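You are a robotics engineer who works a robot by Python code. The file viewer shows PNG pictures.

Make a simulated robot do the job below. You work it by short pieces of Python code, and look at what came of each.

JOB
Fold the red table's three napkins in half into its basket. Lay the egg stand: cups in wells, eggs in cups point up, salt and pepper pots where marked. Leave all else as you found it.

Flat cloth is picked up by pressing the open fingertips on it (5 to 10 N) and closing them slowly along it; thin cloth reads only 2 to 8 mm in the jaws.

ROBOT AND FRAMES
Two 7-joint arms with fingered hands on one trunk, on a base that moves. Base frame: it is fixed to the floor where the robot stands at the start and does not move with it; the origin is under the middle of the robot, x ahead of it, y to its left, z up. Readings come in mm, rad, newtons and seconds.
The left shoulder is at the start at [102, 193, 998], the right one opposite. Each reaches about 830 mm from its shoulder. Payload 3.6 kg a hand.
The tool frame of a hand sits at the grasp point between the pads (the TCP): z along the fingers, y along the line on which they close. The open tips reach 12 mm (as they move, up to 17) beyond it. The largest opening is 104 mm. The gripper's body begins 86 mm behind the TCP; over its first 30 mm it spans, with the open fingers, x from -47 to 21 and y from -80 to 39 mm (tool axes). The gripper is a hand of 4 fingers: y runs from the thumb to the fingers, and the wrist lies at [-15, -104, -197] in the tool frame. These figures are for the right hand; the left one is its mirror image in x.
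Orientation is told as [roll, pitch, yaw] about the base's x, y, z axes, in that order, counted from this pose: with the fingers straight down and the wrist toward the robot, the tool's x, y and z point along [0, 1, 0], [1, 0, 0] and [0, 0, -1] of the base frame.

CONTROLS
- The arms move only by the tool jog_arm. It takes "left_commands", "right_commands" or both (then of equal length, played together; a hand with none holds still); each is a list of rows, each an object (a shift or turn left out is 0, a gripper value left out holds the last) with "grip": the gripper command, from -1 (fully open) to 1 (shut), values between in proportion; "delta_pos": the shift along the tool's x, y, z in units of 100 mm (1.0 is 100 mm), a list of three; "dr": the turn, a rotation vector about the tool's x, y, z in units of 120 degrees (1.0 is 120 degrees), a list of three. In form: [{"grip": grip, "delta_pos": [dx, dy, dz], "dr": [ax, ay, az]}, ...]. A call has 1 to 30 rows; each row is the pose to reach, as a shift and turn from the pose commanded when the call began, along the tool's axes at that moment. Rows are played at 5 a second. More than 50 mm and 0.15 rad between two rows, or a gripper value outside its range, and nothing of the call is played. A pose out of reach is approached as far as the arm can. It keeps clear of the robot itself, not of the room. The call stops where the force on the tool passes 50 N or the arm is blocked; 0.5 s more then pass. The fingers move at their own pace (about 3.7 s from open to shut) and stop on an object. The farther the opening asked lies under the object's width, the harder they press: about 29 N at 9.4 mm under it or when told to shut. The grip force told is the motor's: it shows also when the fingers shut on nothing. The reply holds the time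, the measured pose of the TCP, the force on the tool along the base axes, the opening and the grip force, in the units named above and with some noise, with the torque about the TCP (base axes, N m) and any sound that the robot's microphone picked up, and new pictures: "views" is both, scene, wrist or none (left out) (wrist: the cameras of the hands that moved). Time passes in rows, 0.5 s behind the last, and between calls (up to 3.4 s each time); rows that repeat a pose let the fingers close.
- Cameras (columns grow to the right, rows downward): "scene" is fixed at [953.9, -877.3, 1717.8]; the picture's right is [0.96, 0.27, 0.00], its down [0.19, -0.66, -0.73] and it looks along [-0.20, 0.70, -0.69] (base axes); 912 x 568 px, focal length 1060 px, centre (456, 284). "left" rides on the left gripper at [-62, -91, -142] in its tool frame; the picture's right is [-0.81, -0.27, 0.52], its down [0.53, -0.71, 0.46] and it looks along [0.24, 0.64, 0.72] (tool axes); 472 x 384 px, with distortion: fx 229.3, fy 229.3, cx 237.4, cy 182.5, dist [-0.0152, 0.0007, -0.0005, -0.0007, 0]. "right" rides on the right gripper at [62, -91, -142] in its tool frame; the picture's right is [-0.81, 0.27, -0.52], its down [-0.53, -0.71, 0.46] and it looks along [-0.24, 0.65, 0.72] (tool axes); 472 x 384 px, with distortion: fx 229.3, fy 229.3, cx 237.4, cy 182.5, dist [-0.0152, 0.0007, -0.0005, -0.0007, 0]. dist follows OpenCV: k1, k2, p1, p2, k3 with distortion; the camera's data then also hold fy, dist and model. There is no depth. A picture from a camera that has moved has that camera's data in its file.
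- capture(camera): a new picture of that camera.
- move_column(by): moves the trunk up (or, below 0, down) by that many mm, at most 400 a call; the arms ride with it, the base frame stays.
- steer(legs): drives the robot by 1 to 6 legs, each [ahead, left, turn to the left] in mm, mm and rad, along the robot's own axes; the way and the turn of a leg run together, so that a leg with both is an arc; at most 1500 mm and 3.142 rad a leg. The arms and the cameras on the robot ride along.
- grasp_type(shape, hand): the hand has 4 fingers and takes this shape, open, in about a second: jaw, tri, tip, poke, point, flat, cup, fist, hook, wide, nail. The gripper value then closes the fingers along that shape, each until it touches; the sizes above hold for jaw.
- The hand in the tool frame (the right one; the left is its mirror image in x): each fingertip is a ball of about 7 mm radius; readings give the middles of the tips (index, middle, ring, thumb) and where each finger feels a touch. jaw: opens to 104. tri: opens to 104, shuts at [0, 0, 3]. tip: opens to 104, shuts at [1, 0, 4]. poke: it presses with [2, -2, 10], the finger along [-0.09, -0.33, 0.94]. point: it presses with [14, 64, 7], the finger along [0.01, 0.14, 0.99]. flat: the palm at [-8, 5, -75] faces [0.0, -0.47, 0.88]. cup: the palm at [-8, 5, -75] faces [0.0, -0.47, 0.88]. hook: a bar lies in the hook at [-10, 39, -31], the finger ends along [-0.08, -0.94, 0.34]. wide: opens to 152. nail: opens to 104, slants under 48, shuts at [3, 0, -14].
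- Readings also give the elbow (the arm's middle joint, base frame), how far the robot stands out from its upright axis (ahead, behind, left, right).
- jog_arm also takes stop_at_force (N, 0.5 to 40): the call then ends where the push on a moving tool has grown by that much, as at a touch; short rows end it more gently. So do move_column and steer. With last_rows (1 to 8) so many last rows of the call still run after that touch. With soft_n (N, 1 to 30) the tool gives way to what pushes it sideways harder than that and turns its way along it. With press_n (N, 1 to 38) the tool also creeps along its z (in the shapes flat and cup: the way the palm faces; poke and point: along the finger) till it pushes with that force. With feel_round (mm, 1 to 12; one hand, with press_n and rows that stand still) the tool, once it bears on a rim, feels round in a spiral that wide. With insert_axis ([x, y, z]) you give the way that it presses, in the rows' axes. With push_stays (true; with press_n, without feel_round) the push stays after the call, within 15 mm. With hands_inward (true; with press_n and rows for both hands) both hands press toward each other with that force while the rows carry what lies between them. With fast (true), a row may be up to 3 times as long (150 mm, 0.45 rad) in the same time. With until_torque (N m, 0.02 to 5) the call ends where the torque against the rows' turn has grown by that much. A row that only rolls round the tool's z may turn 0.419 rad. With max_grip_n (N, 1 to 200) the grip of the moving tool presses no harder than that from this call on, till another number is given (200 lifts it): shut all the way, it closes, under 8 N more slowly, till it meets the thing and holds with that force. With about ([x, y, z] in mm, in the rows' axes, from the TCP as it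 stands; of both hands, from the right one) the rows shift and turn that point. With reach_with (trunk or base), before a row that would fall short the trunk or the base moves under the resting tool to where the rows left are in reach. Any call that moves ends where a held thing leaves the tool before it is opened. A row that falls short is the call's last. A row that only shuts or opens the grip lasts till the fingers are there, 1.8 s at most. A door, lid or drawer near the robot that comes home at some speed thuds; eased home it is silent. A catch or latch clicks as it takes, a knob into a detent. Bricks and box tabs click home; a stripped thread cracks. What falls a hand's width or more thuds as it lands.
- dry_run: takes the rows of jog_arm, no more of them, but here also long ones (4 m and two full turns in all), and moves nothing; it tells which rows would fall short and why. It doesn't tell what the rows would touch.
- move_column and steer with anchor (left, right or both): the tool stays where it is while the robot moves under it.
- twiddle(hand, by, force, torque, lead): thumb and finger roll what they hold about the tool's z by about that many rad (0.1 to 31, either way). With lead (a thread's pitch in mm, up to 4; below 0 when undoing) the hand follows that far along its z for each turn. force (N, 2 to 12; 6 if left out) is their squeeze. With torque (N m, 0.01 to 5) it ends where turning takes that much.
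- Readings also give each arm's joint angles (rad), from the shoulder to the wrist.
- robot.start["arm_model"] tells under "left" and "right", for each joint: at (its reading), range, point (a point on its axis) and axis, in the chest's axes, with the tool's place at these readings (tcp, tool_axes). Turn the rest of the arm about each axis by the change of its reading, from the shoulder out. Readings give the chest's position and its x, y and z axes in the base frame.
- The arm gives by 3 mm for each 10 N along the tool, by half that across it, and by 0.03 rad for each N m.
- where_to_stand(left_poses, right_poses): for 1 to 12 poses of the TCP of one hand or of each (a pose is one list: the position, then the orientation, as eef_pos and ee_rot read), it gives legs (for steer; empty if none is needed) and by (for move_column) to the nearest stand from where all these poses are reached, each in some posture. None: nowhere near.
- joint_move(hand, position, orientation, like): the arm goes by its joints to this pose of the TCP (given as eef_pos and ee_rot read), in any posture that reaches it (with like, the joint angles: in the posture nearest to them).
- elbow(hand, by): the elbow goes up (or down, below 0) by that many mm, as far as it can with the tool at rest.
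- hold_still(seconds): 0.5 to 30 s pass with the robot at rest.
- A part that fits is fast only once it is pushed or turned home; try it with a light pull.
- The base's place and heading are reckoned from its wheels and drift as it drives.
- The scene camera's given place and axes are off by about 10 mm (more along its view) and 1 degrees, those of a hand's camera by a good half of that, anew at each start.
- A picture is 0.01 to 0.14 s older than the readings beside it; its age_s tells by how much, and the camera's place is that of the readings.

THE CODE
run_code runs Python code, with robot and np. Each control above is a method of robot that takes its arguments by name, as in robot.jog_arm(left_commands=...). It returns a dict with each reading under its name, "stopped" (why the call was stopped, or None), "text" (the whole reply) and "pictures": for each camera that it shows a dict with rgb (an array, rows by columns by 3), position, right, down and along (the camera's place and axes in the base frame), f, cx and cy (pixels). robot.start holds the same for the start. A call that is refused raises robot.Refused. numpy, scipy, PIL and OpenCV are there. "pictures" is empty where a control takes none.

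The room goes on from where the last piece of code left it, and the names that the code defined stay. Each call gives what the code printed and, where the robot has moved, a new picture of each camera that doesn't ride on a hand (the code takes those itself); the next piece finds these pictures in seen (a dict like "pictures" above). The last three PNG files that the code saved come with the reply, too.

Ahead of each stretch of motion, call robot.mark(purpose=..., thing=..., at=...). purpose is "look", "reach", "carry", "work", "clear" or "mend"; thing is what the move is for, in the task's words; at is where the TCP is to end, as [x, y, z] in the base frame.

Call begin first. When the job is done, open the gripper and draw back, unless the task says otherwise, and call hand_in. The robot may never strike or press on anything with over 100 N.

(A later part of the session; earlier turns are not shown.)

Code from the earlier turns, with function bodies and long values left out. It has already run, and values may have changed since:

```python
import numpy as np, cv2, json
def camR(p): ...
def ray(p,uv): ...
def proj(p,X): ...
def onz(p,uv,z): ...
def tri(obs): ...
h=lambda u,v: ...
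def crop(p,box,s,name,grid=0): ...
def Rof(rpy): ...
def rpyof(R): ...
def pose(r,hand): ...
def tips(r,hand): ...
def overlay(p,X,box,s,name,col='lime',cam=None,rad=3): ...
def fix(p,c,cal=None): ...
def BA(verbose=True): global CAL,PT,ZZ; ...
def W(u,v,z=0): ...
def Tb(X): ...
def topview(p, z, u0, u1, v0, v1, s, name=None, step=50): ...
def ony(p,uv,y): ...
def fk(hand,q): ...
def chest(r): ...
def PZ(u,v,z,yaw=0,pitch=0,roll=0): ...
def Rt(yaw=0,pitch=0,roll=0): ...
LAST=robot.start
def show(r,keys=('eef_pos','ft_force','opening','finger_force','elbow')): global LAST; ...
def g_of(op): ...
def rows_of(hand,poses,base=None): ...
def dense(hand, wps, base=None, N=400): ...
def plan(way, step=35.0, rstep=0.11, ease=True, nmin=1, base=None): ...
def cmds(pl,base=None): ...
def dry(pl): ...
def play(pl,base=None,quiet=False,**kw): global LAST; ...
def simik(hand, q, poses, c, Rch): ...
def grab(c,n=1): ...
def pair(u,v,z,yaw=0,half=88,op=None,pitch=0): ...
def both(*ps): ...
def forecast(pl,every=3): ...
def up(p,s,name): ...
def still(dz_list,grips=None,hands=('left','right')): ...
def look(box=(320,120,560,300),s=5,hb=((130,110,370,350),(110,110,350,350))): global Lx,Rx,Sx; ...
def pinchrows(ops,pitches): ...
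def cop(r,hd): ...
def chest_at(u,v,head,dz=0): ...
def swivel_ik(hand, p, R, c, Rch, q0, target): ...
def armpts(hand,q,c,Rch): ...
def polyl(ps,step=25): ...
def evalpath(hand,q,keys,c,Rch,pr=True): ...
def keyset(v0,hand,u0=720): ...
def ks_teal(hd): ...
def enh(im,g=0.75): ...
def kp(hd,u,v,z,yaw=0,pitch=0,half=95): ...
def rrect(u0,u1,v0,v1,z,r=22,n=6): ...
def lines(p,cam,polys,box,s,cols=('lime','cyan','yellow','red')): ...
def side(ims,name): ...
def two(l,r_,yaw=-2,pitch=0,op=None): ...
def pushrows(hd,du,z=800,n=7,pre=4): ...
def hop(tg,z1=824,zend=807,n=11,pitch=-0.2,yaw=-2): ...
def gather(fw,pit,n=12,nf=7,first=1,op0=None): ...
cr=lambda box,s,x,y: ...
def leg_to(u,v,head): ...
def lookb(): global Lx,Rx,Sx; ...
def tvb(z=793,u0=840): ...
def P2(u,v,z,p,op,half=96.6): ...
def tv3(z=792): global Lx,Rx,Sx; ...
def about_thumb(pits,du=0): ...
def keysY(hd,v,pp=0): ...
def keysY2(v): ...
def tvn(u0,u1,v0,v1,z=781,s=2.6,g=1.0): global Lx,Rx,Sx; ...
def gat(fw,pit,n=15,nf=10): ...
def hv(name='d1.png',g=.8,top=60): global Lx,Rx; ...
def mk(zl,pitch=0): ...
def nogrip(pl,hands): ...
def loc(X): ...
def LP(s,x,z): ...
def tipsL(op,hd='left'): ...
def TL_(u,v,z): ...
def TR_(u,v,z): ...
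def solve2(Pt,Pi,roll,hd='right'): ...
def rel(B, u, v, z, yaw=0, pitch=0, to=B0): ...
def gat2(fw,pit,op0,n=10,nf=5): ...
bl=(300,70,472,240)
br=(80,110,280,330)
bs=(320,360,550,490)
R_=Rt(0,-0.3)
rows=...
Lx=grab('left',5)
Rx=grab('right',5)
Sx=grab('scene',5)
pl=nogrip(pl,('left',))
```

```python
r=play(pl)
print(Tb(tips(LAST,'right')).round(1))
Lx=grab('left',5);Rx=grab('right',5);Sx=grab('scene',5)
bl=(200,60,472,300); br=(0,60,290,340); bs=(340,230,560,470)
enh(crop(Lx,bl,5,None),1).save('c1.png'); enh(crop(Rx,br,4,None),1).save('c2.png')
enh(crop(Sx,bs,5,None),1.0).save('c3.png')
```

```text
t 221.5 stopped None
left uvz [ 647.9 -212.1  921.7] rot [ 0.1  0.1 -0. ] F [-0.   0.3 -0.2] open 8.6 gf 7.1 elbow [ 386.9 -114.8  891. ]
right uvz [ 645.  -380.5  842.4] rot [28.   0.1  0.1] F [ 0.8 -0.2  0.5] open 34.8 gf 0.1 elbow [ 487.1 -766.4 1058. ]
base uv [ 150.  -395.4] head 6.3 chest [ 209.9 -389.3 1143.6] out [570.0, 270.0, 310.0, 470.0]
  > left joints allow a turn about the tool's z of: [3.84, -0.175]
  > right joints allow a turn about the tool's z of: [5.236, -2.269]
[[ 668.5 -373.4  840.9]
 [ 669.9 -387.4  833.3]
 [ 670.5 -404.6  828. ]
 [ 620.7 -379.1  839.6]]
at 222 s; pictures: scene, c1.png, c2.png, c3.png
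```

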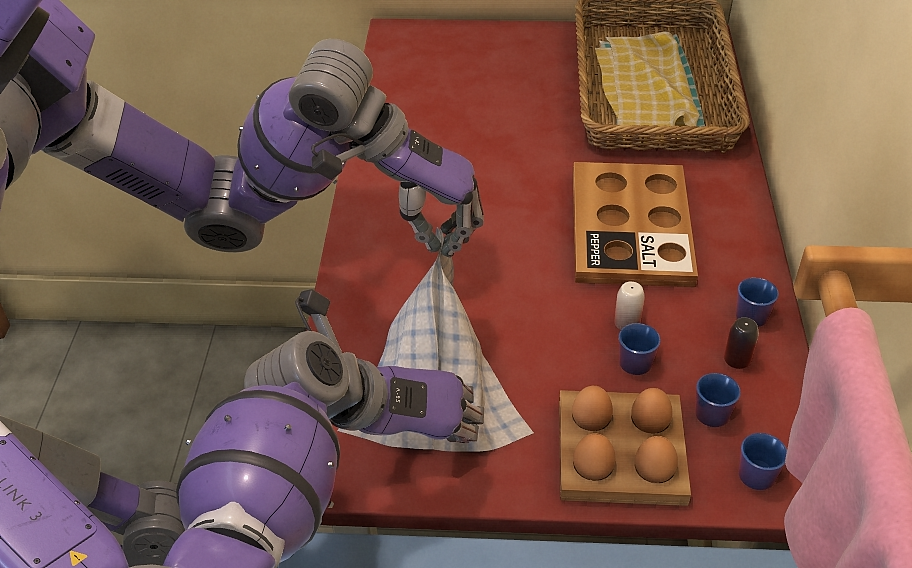

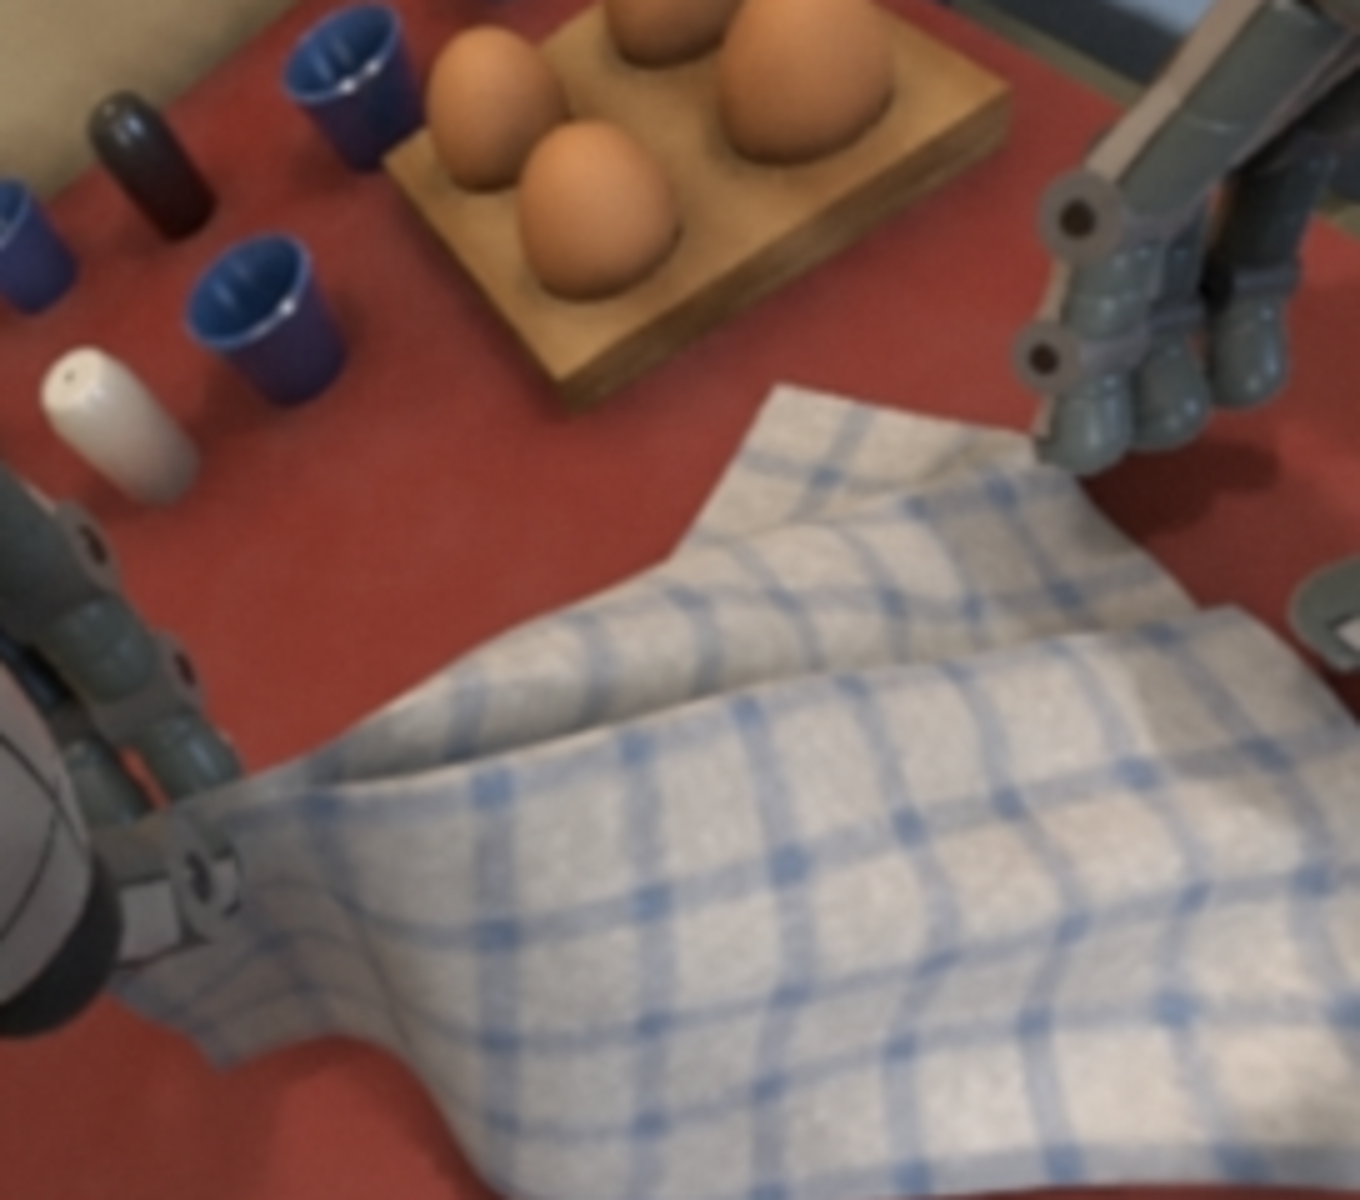

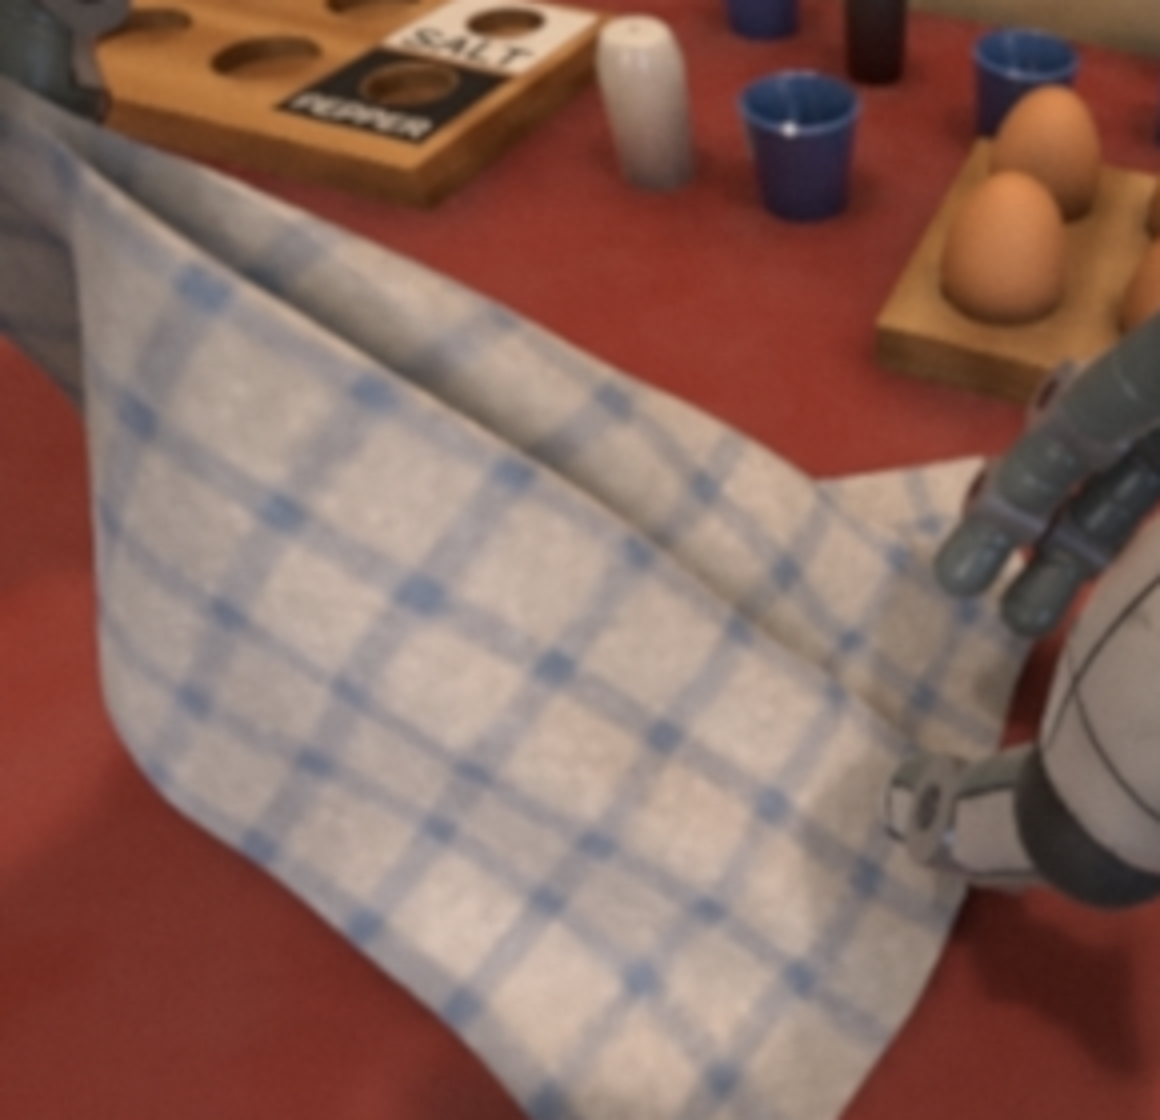

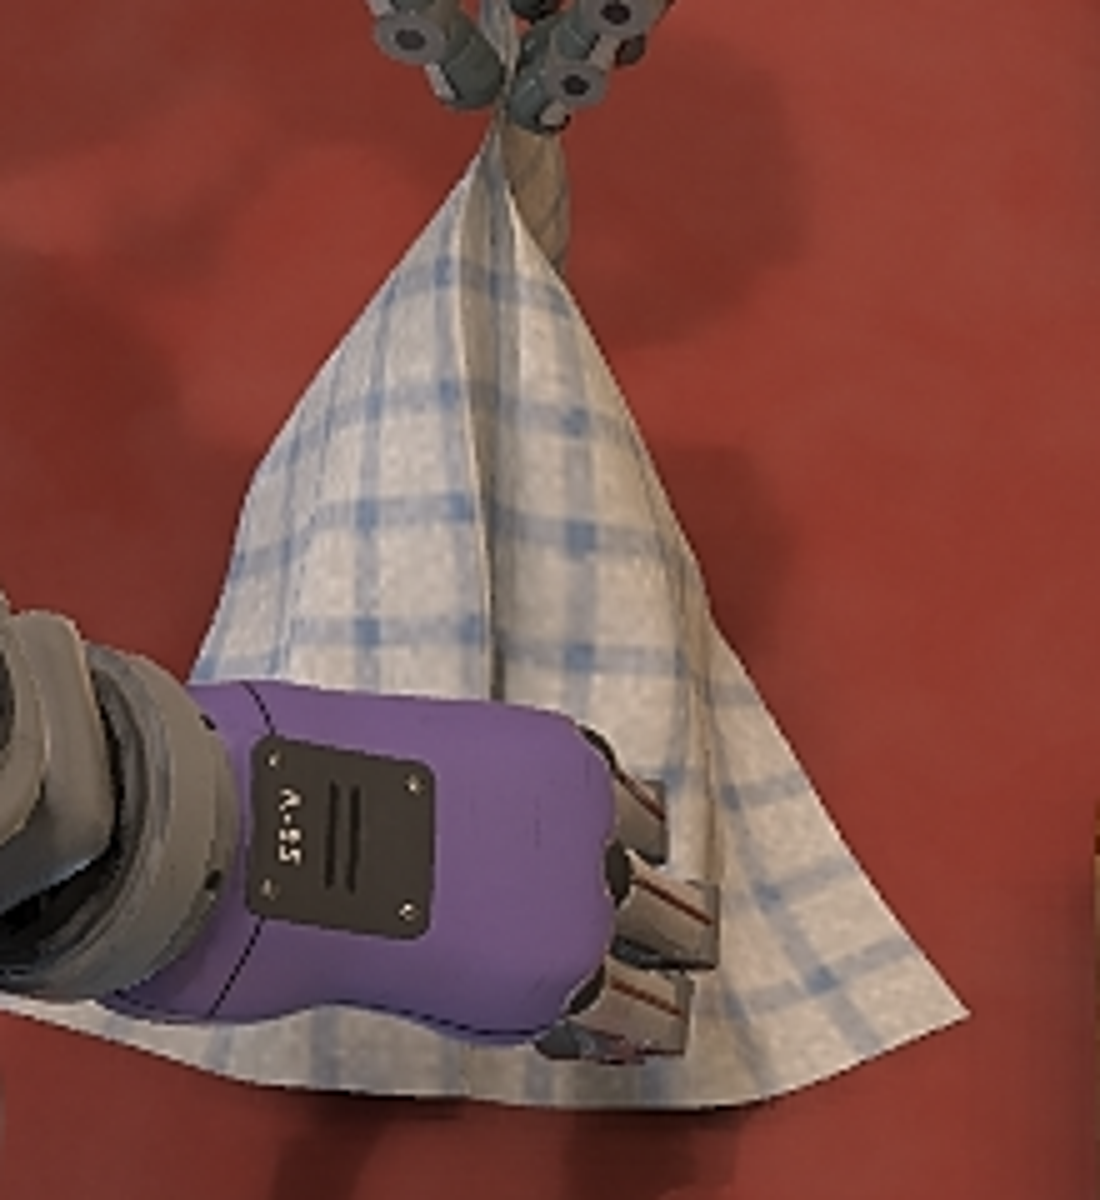

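```python
def mk(d): return {(k,j):p for k,(j0,ps) in d.items() for j,p in enumerate(ps,j0)}
Lp=mk({4:(0,[(1160,633),(1065,647),(957,668),(847,685),(750,713),(637,747),(492,788)]),3:(0,[(1265,752),(1135,773),(1008,802),(907,823),(790,862),(652,900),(497,932)]),2:(0,[(1315,878),(1193,895),(1073,925),(935,962),(795,993)]),1:(1,[(1175,1008),(1033,1022),(903,1052),(770,1087)]),6:(0,[(1063,597),(972,607),(893,602),(787,597),(688,597)]),7:(0,[(1002,492),(920,505),(828,527)]),9:(0,[(825,477)])})
Rp=mk({4:(1,[(835,690),(740,628),(637,552),(513,470),(372,392),(205,290)]),3:(0,[(868,880),(773,803),(665,737),(553,668),(420,595),(283,513),(135,415)]),2:(0,[(800,975),(708,908),(597,843),(472,772),(348,692)]),1:(1,[(640,978),(547,902),(440,830),(315,762)]),6:(0,[(925,693),(850,640),(787,572),(707,487),(613,397)]),7:(0,[(965,608),(900,555),(825,495)]),9:(0,[(930,523)])})
Lf,Rf,Sf=fix(Lx,'left'),fix(Rx,'right'),fix(Sx,'scene')
PT={}
for k in sorted(set(Lp)&set(Rp),key=lambda k:(k[1],k[0])):
    X,e=tri([(Lf,cr(bl,5,*Lp[k])),(Rf,cr(br,4,*Rp[k]))]);PT[k]=Tb(X);print(k,3+26*k[0],Tb(X).round(1),np.round(e[0],1))
```

```text
(2, 0) 55 [ 597.6 -362.6  785.9] 0.0
(3, 0) 81 [ 618.4 -370.4  791.9] 0.3
(6, 0) 159 [ 666.2 -368.3  786.6] 1.1
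(7, 0) 185 [ 689.3 -372.4  795.5] 0.2
(9, 0) 237 [ 725.6 -352.7  779.4] 0.5
(1, 1) 29 [ 588.6 -330.5  782.3] 0.4
(2, 1) 55 [ 601.5 -342.1  799. ] 0.1
(3, 1) 81 [ 622.6 -347.7  806.1] 0.3
(4, 1) 107 [ 646.6 -352.5  814.6] 0.8
(6, 1) 159 [ 666.7 -348.8  802.9] 0.3
(7, 1) 185 [ 689.3 -354.   810.5] 0.5
(1, 2) 29 [ 594.8 -308.1  791.7] 0.5
(2, 2) 55 [ 602.8 -320.6  814.4] 0.2
(3, 2) 81 [ 624.3 -324.9  820. ] 0.0
(4, 2) 107 [ 647.  -331.9  829.7] 0.4
(6, 2) 159 [ 667.7 -333.4  822.7] 0.5
(7, 2) 185 [ 689.2 -334.   825.2] 1.4
(1, 3) 29 [ 598.1 -285.4  804.3] 0.0
(2, 3) 55 [ 604.5 -297.3  827.7] 0.2
(3, 3) 81 [ 623.3 -306.3  839.8] 0.2
(4, 3) 107 [ 647.1 -312.1  847.7] 0.4
(6, 3) 159 [ 670.4 -315.2  842.7] 0.5
(1, 4) 29 [ 599.7 -262.2  818.2] 0.2
(2, 4) 55 [ 607.1 -275.1  840.9] 0.1
(3, 4) 81 [ 621.7 -286.   856.7] 0.0
(4, 4) 107 [ 642.9 -294.2  869.2] 0.9
(6, 4) 159 [ 669.4 -298.3  864.8] 0.7
(3, 5) 81 [ 622.5 -264.6  870. ] 0.1
(4, 5) 107 [ 639.6 -275.9  885.9] 0.5
(3, 6) 81 [ 624.7 -242.4  883.8] 0.0
(4, 6) 107 [ 638.  -255.   902.3] 0.5
at 222 s; pictures: none, as the robot has not moved
```

```python
def sh(u,s,h): return W(u,.785*s-.62*h,.62*s+.785*h)
def SH(p): return np.array([p[0],.785*p[1]+.62*p[2],-.62*p[1]+.785*p[2]])
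for k in PT:
    if k[1] in(1,2): print(k,SH(PT[k]).round(1))
print('now',SH(Tb(pose(LAST,'right')[0])).round(1))
```

```text
(1, 1) [588.6 225.5 819. ]
(2, 1) [601.5 226.9 839.4]
(3, 1) [622.6 226.9 848.4]
(4, 1) [646.6 228.3 858. ]
(6, 1) [666.7 224.  846.5]
(7, 1) [689.3 224.6 855.7]
(1, 2) [594.8 249.  812.5]
(2, 2) [602.8 253.3 838.1]
(3, 2) [624.3 253.4 845.1]
(4, 2) [647.  253.8 857.1]
(6, 2) [667.7 248.4 852.6]
(7, 2) [689.2 249.4 854.9]
now [645.  223.6 897.2]
at 222 s; pictures: none, as the robot has not moved
```

```python
robot.mark(purpose='reach',thing='white napkin',at=sh(656.5,240,842).tolist())
pl=plan({'right':[(sh(655,238,880),Rt(0,0,22),g_of(63)),(sh(656.5,240,864),Rt(0,0,20),g_of(65)),(sh(656.5,240,842),Rt(0,0,20),g_of(65))]},step=9,rstep=.08)
print(len(pl['right']))
r=play(pl)
print(Tb(tips(LAST,'right')).round(1))
Lx=grab('left',5);Rx=grab('right',5);Sx=grab('scene',5)
bl=(260,100,472,300); br=(60,100,290,340); bs=(340,300,560,470)
enh(crop(Lx,bl,6,None),1).save('c1.png'); enh(crop(Rx,br,5,None),1).save('c2.png')
enh(crop(Sx,bs,6,None),1.0).save('c3.png')
```

```text
9
t 224.1 stopped None
left uvz [ 648.1 -212.   921.4] rot [ 0.1  0.1 -0. ] F [ 0.1  0.3 -0.3] open 8.6 gf 6.9 elbow [ 386.9 -114.8  891. ]
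right uvz [ 656.1 -333.3  808.9] rot [19.9 -0.1 -0.1] F [ 0.6 -0.4  1. ] open 61.3 gf 0.1 elbow [ 523.  -697.9 1041. ]
base uv [ 150.  -395.4] head 6.3 chest [ 209.9 -389.1 1143.6] out [580.0, 270.0, 310.0, 400.0]
  > right joints allow a turn about the tool's z of: [5.76, -2.269]
[[ 694.7 -326.5  807.4]
 [ 694.9 -342.7  801.7]
 [ 697.1 -359.   799. ]
 [ 615.9 -332.3  806. ]]
at 224 s; pictures: scene, c1.png, c2.png, c3.png
```

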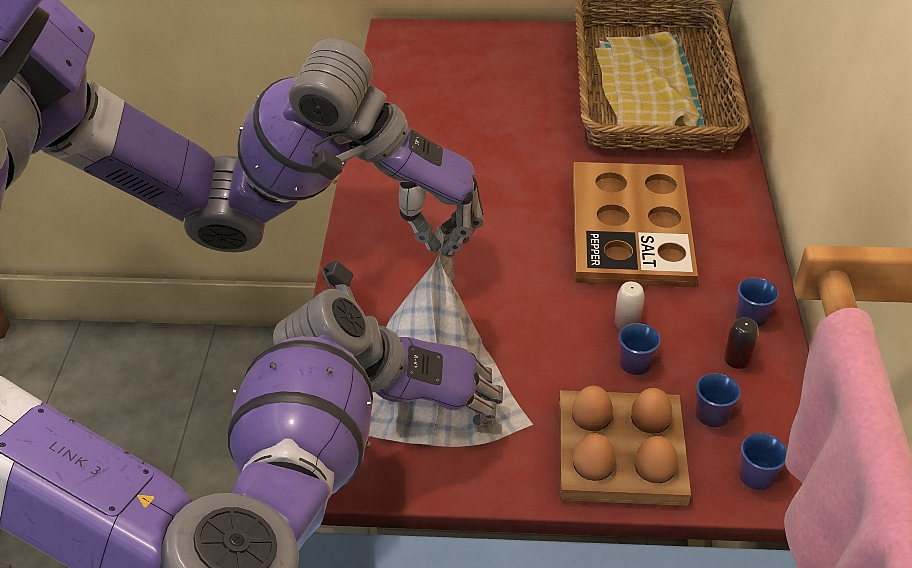

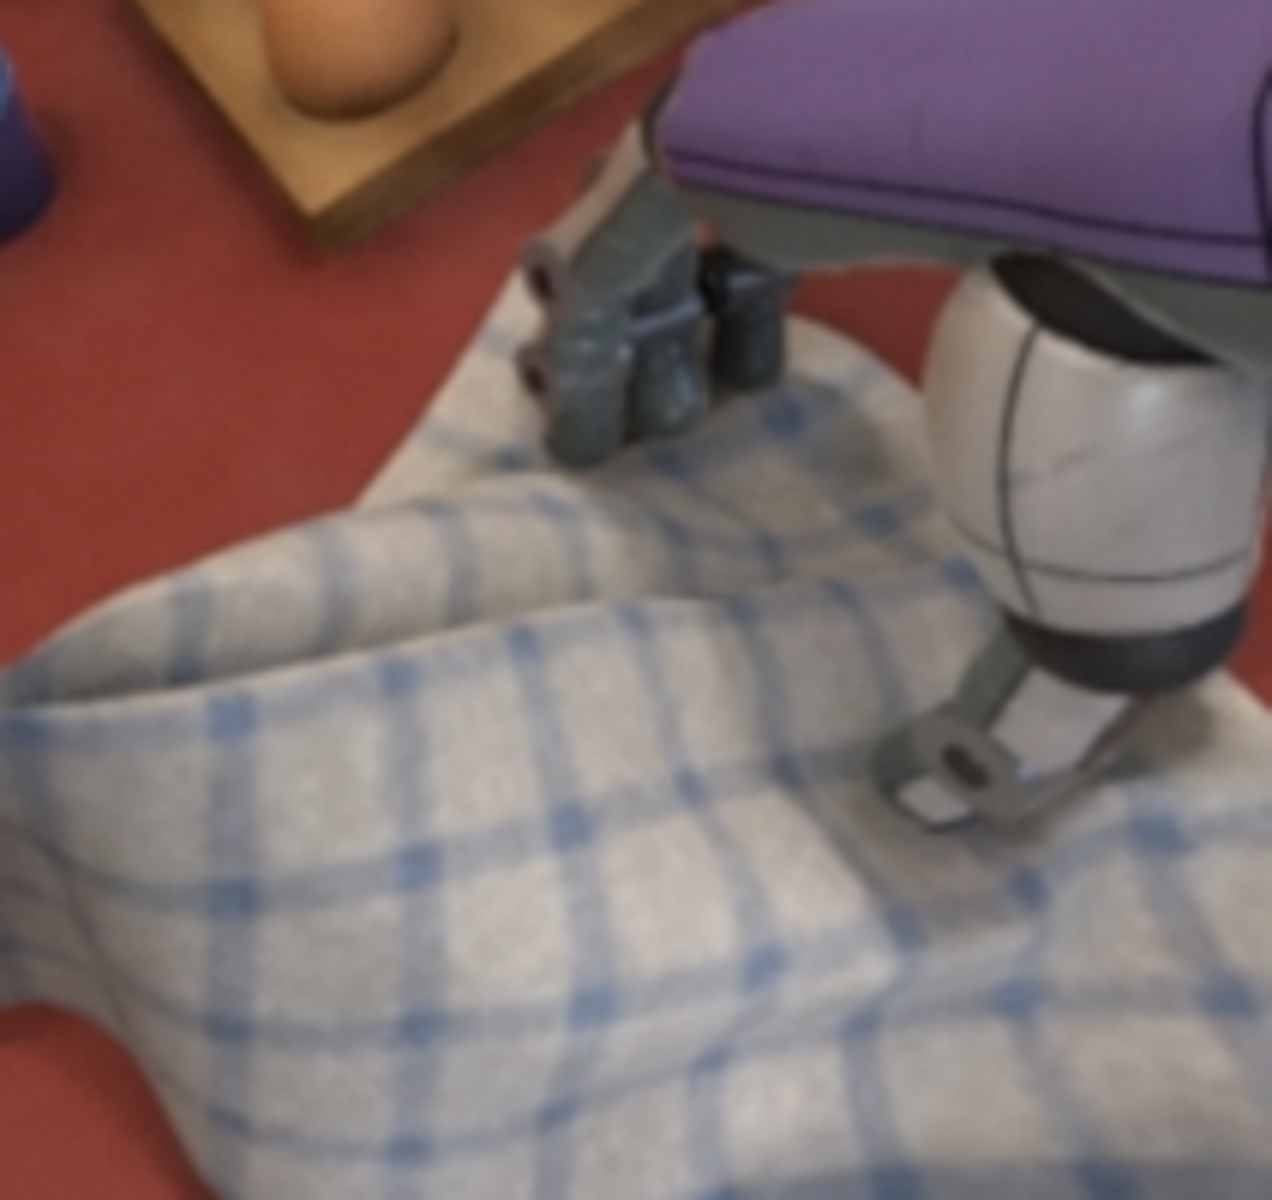

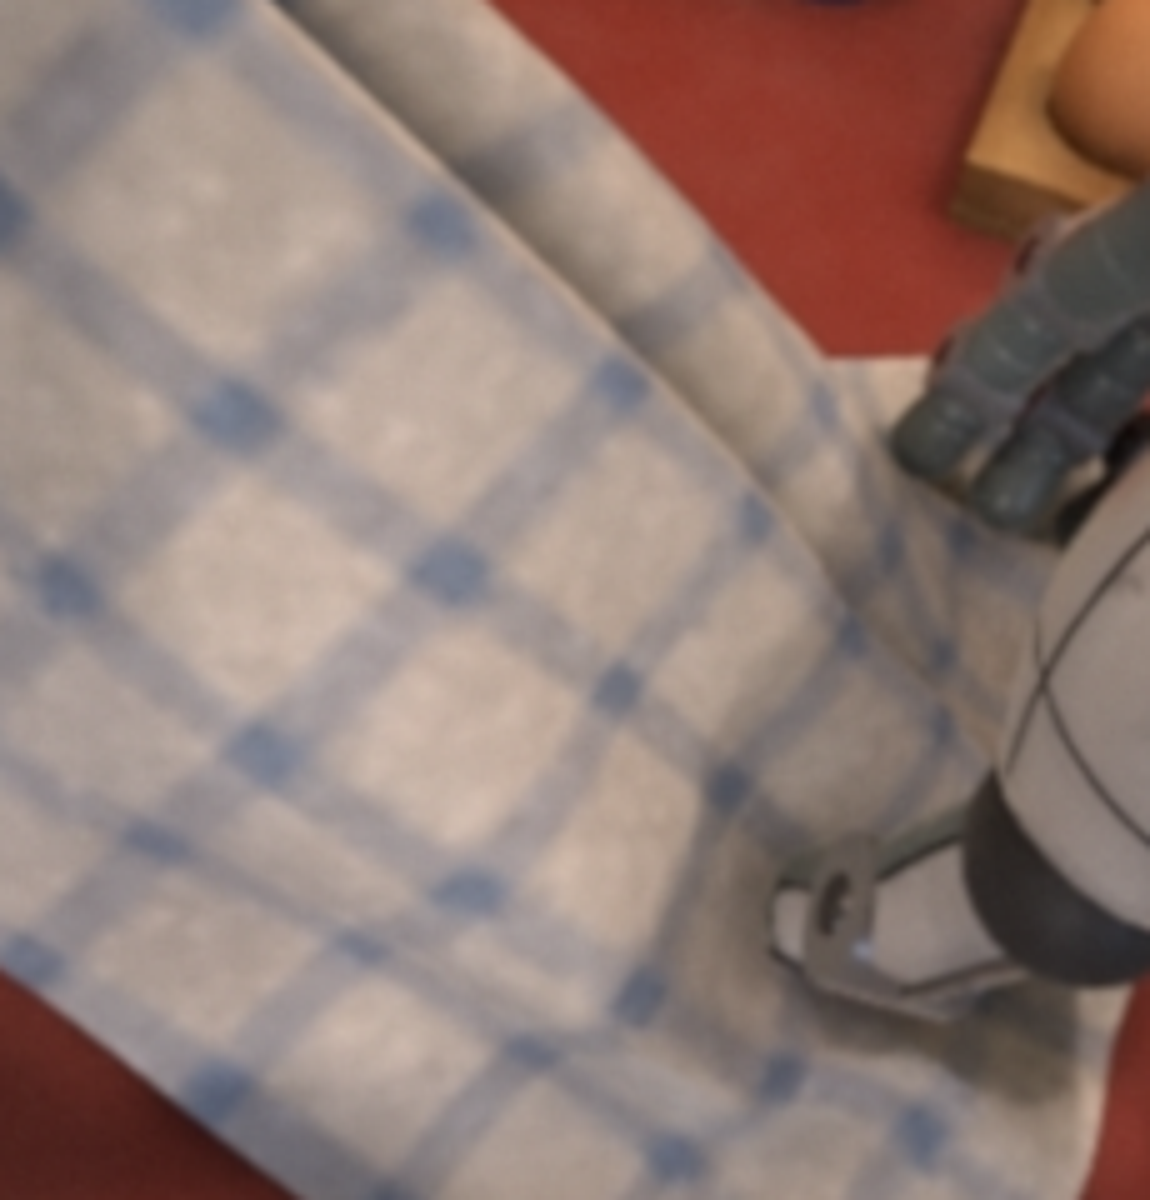

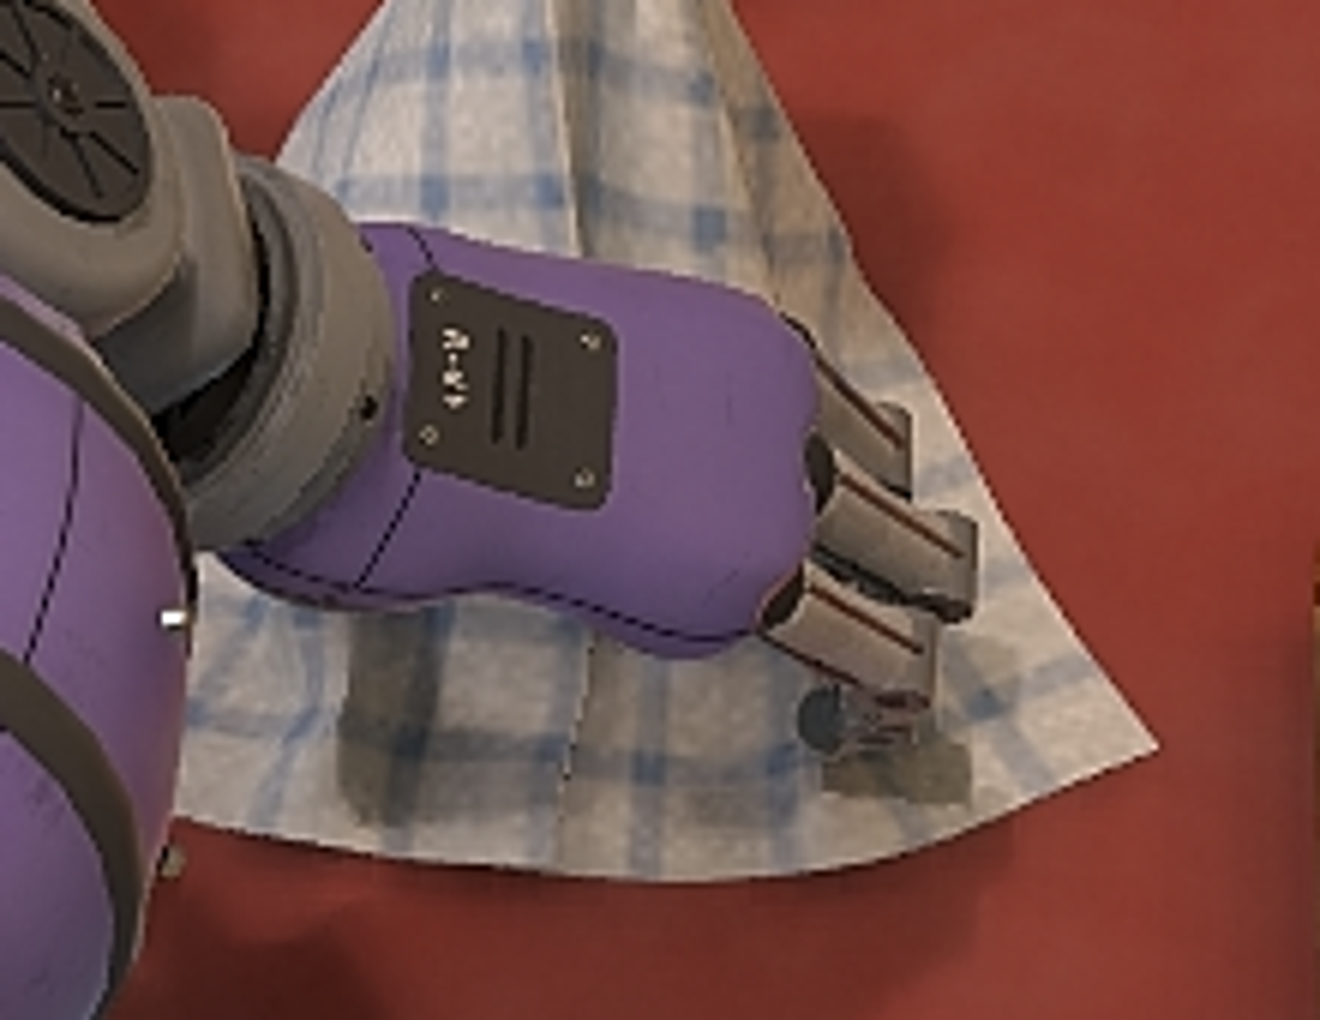

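```python
Lp=mk({4:(0,[(960,572),(845,595),(740,610),(632,617),(522,642)]),3:(2,[(787,770),(688,787),(570,825)]),2:(0,[(1160,828),(1030,887),(905,928),(765,967),(593,1003)]),6:(0,[(880,520),(768,548),(675,533),(555,505),(440,510)]),7:(0,[(787,413),(672,463)])})
Rp=mk({4:(1,[(942,725),(850,635),(753,520),(620,385)]),3:(2,[(728,788),(617,688),(450,572)]),2:(0,[(920,1132),(780,1075),(640,993),(470,890),(262,750)]),6:(1,[(943,655),(890,548),(822,405),(715,262)]),7:(1,[(962,537)])})
Lf,Rf,Sf=fix(Lx,'left'),fix(Rx,'right'),fix(Sx,'scene')
PT={}
for k in sorted(set(Lp)&set(Rp),key=lambda k:(k[1],k[0])):
    X,e=tri([(Lf,cr(bl,6,*Lp[k])),(Rf,cr(br,5,*Rp[k]))]);PT[k]=Tb(X);print(k,3+26*k[0],Tb(X).round(1),SH(Tb(X)).round(1),np.round(e[0],1))
print([SH(t).round(1) for t in Tb(tips(LAST,'right'))])
```

```text
(2, 0) 55 [ 600.9 -358.9  773.3] [600.9 197.7 829.6] 0.1
(2, 1) 55 [ 599.8 -336.1  784. ] [599.8 222.2 823.8] 0.1
(4, 1) 107 [ 648.2 -342.4  801.5] [648.2 228.2 841.5] 0.9
(6, 1) 159 [ 665.3 -340.8  791.8] [665.3 223.4 832.8] 0.8
(7, 1) 185 [ 687.7 -338.1  794.5] [687.7 227.2 833.3] 0.9
(2, 2) 55 [ 599.3 -314.8  804. ] [599.3 251.3 826.3] 0.2
(3, 2) 81 [ 626.  -315.9  807.2] [626.  252.5 829.5] 0.4
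(4, 2) 107 [ 648.  -324.5  818.9] [648. 253. 844.] 0.7
(6, 2) 159 [ 666.5 -325.9  815.2] [666.5 249.6 842. ] 0.9
(2, 3) 55 [ 599.4 -293.8  823.6] [599.4 280.  828.7] 0.2
(3, 3) 81 [ 624.3 -299.9  830.4] [624.3 279.4 837.8] 0.5
(4, 3) 107 [ 647.4 -307.8  839.7] [647.4 279.  850. ] 0.5
(6, 3) 159 [ 671.1 -310.   837.3] [671.1 275.8 849.5] 0.5
(2, 4) 55 [ 601.7 -271.2  839.7] [601.7 307.7 827.3] 0.0
(3, 4) 81 [ 621.2 -282.1  851.5] [621.2 306.5 843.3] 0.4
(4, 4) 107 [ 643.1 -291.   862.9] [643.1 306.6 857.8] 0.7
(6, 4) 159 [ 668.7 -292.8  860.3] [668.7 303.5 856.9] 0.3
[array([694.7, 244.3, 836.3]), array([694.9, 228.1, 841.8]), array([697.1, 213.5, 849.8]), array([615.9, 238.9, 838.7])]
at 224 s; pictures: none, as the robot has not moved
```

```python
robot.mark(purpose='work',thing='white napkin',at=sh(656,240,841).tolist())
p0,R0_=pose(LAST,'right')
rows=[(p0+W(0,.62,-.785)*min(i,3)*0.7,R0_,g_of(op)) for i,op in enumerate([59,53,47,41,35,30,26],1)]
r=play({'right':rows})
print(Tb(tips(LAST,'right')).round(1))
Lx=grab('left',5);Rx=grab('right',5);Sx=grab('scene',5)
enh(crop(Lx,bl,6,None),1).save('c1.png'); enh(crop(Rx,br,5,None),1).save('c2.png')
enh(crop(Sx,bs,6,None),1.0).save('c3.png')
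```

```text
t 226.7 stopped None
left uvz [ 648.1 -212.   921.5] rot [ 0.1  0.1 -0. ] F [-0.   0.4 -0.2] open 8.6 gf 7.1 elbow [ 386.9 -114.8  891. ]
right uvz [ 656.2 -332.3  808.3] rot [20.  -0.1 -0.1] F [ 0.5 -0.5  0.4] open 22.1 gf 3.1 elbow [ 523.4 -696.9 1040. ]
base uv [ 150.  -395.4] head 6.3 chest [ 209.9 -389.1 1143.6] out [570.0, 270.0, 310.0, 400.0]
  > right joints allow a turn about the tool's z of: [5.76, -2.269]
[[ 672.2 -325.8  807.3]
 [ 675.4 -342.2  801.6]
 [ 671.8 -359.   798.9]
 [ 646.1 -330.9  807.3]]
at 227 s; pictures: scene, c1.png, c2.png, c3.png
```

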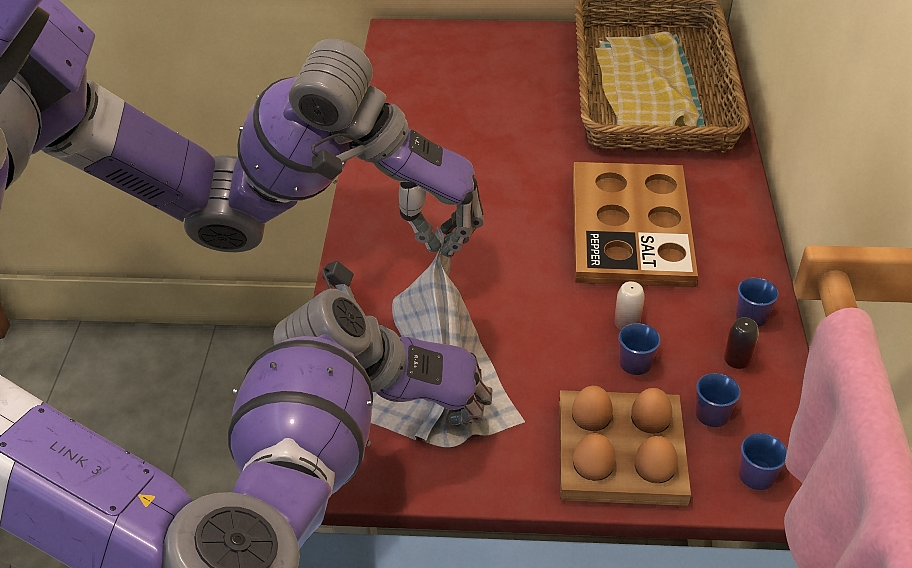

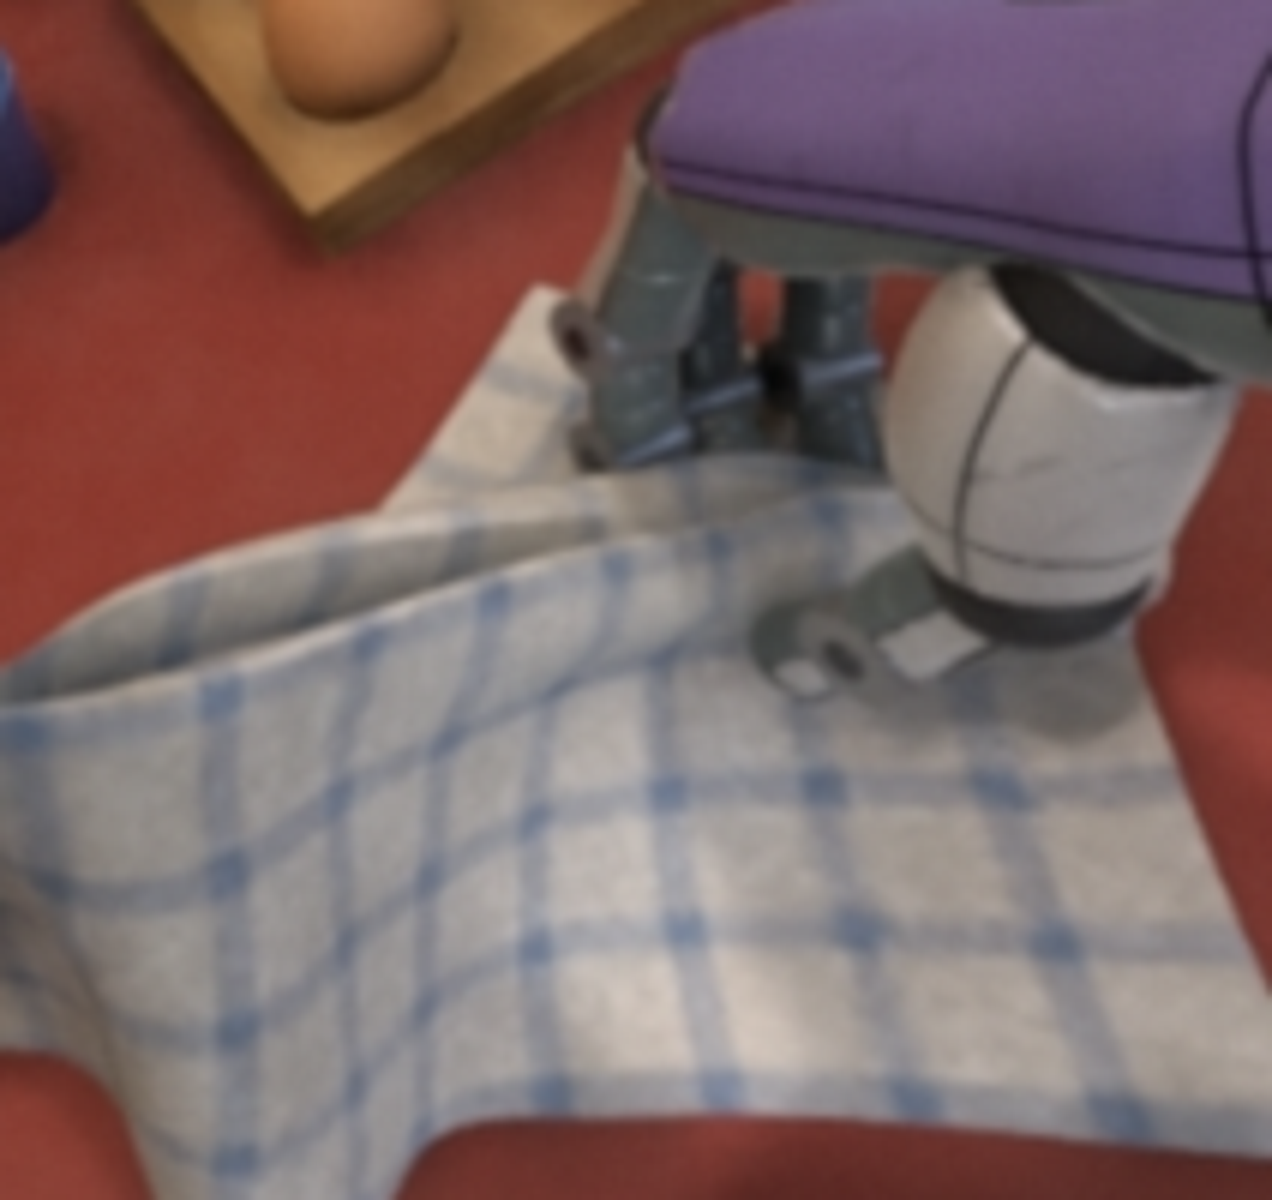

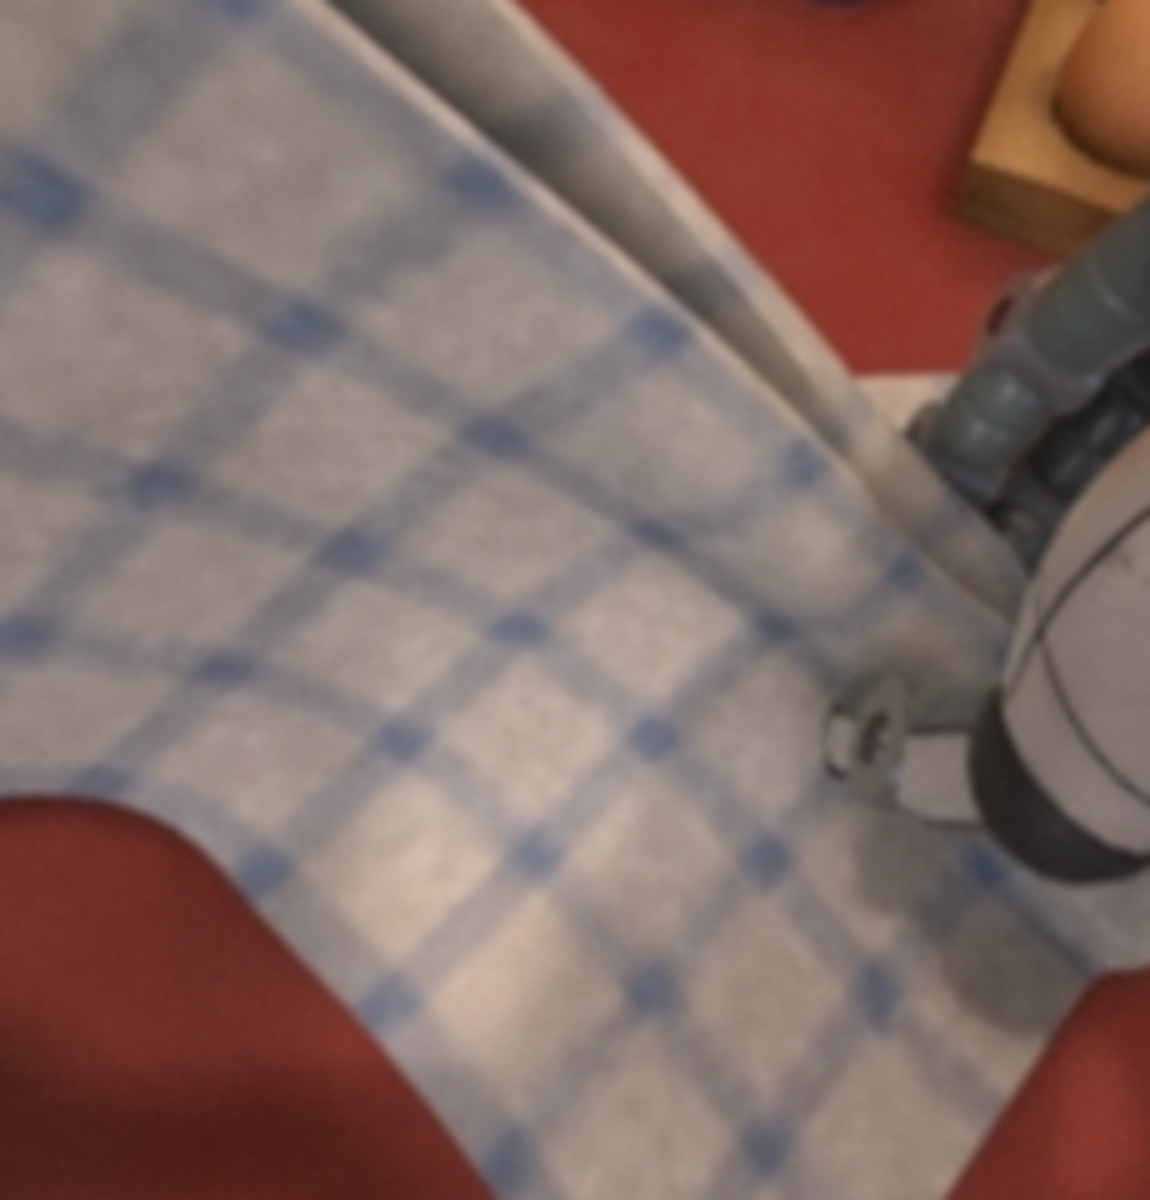

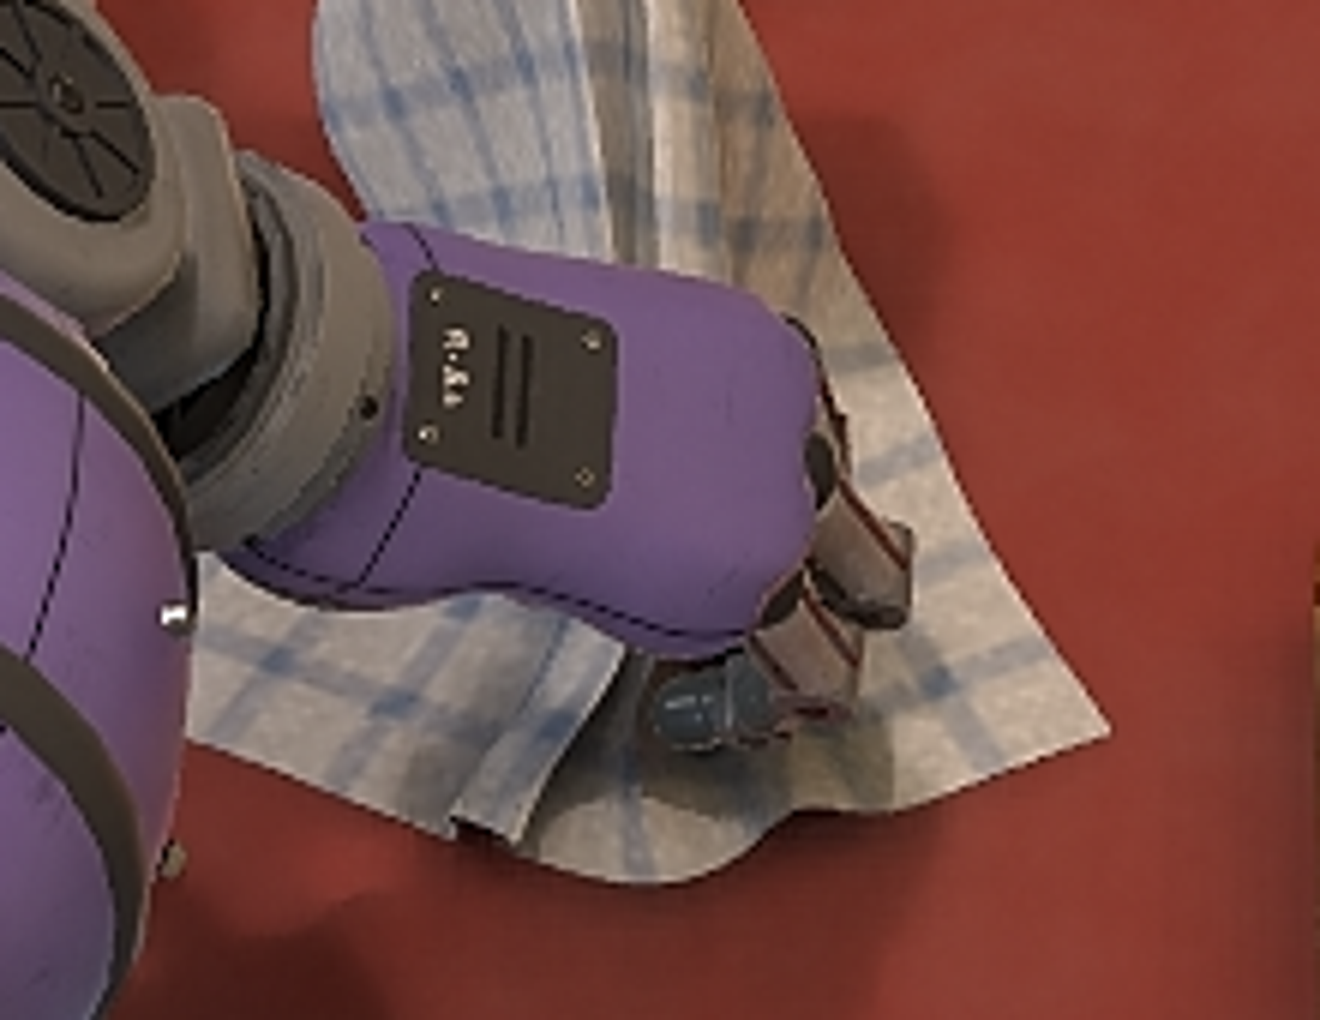

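```python
p0,R0_=pose(LAST,'right')
r=play({'right':[(p0+W(2,0,0),R0_,1.0)]*4},max_grip_n=7)
print(Tb(tips(LAST,'right')).round(1))
Lx=grab('left',5);Rx=grab('right',5);Sx=grab('scene',5)
enh(crop(Lx,bl,6,None),1).save('c1.png'); enh(crop(Rx,br,5,None),1).save('c2.png')
enh(crop(Sx,bs,6,None),1.0).save('c3.png')
```

```text
t 228.4 stopped None
left uvz [ 648.  -212.   921.4] rot [ 0.1  0.1 -0. ] F [ 0.1  0.4 -0.2] open 8.6 gf 7.1 elbow [ 386.9 -114.8  891. ]
right uvz [ 658.9 -331.8  807.9] rot [20.  -0.1 -0.1] F [ 0.6 -0.4  0.7] open 17.0 gf 7.0 elbow [ 523.6 -696.  1040. ]
base uv [ 150.  -395.4] head 6.3 chest [ 209.9 -389.1 1143.6] out [570.0, 270.0, 310.0, 400.0]
  > right joints allow a turn about the tool's z of: [5.76, -2.269]
[[ 671.  -324.9  807. ]
 [ 673.1 -340.7  801. ]
 [ 669.5 -358.1  798.1]
 [ 651.2 -330.3  807.8]]
at 229 s; pictures: scene, c1.png, c2.png, c3.png
```

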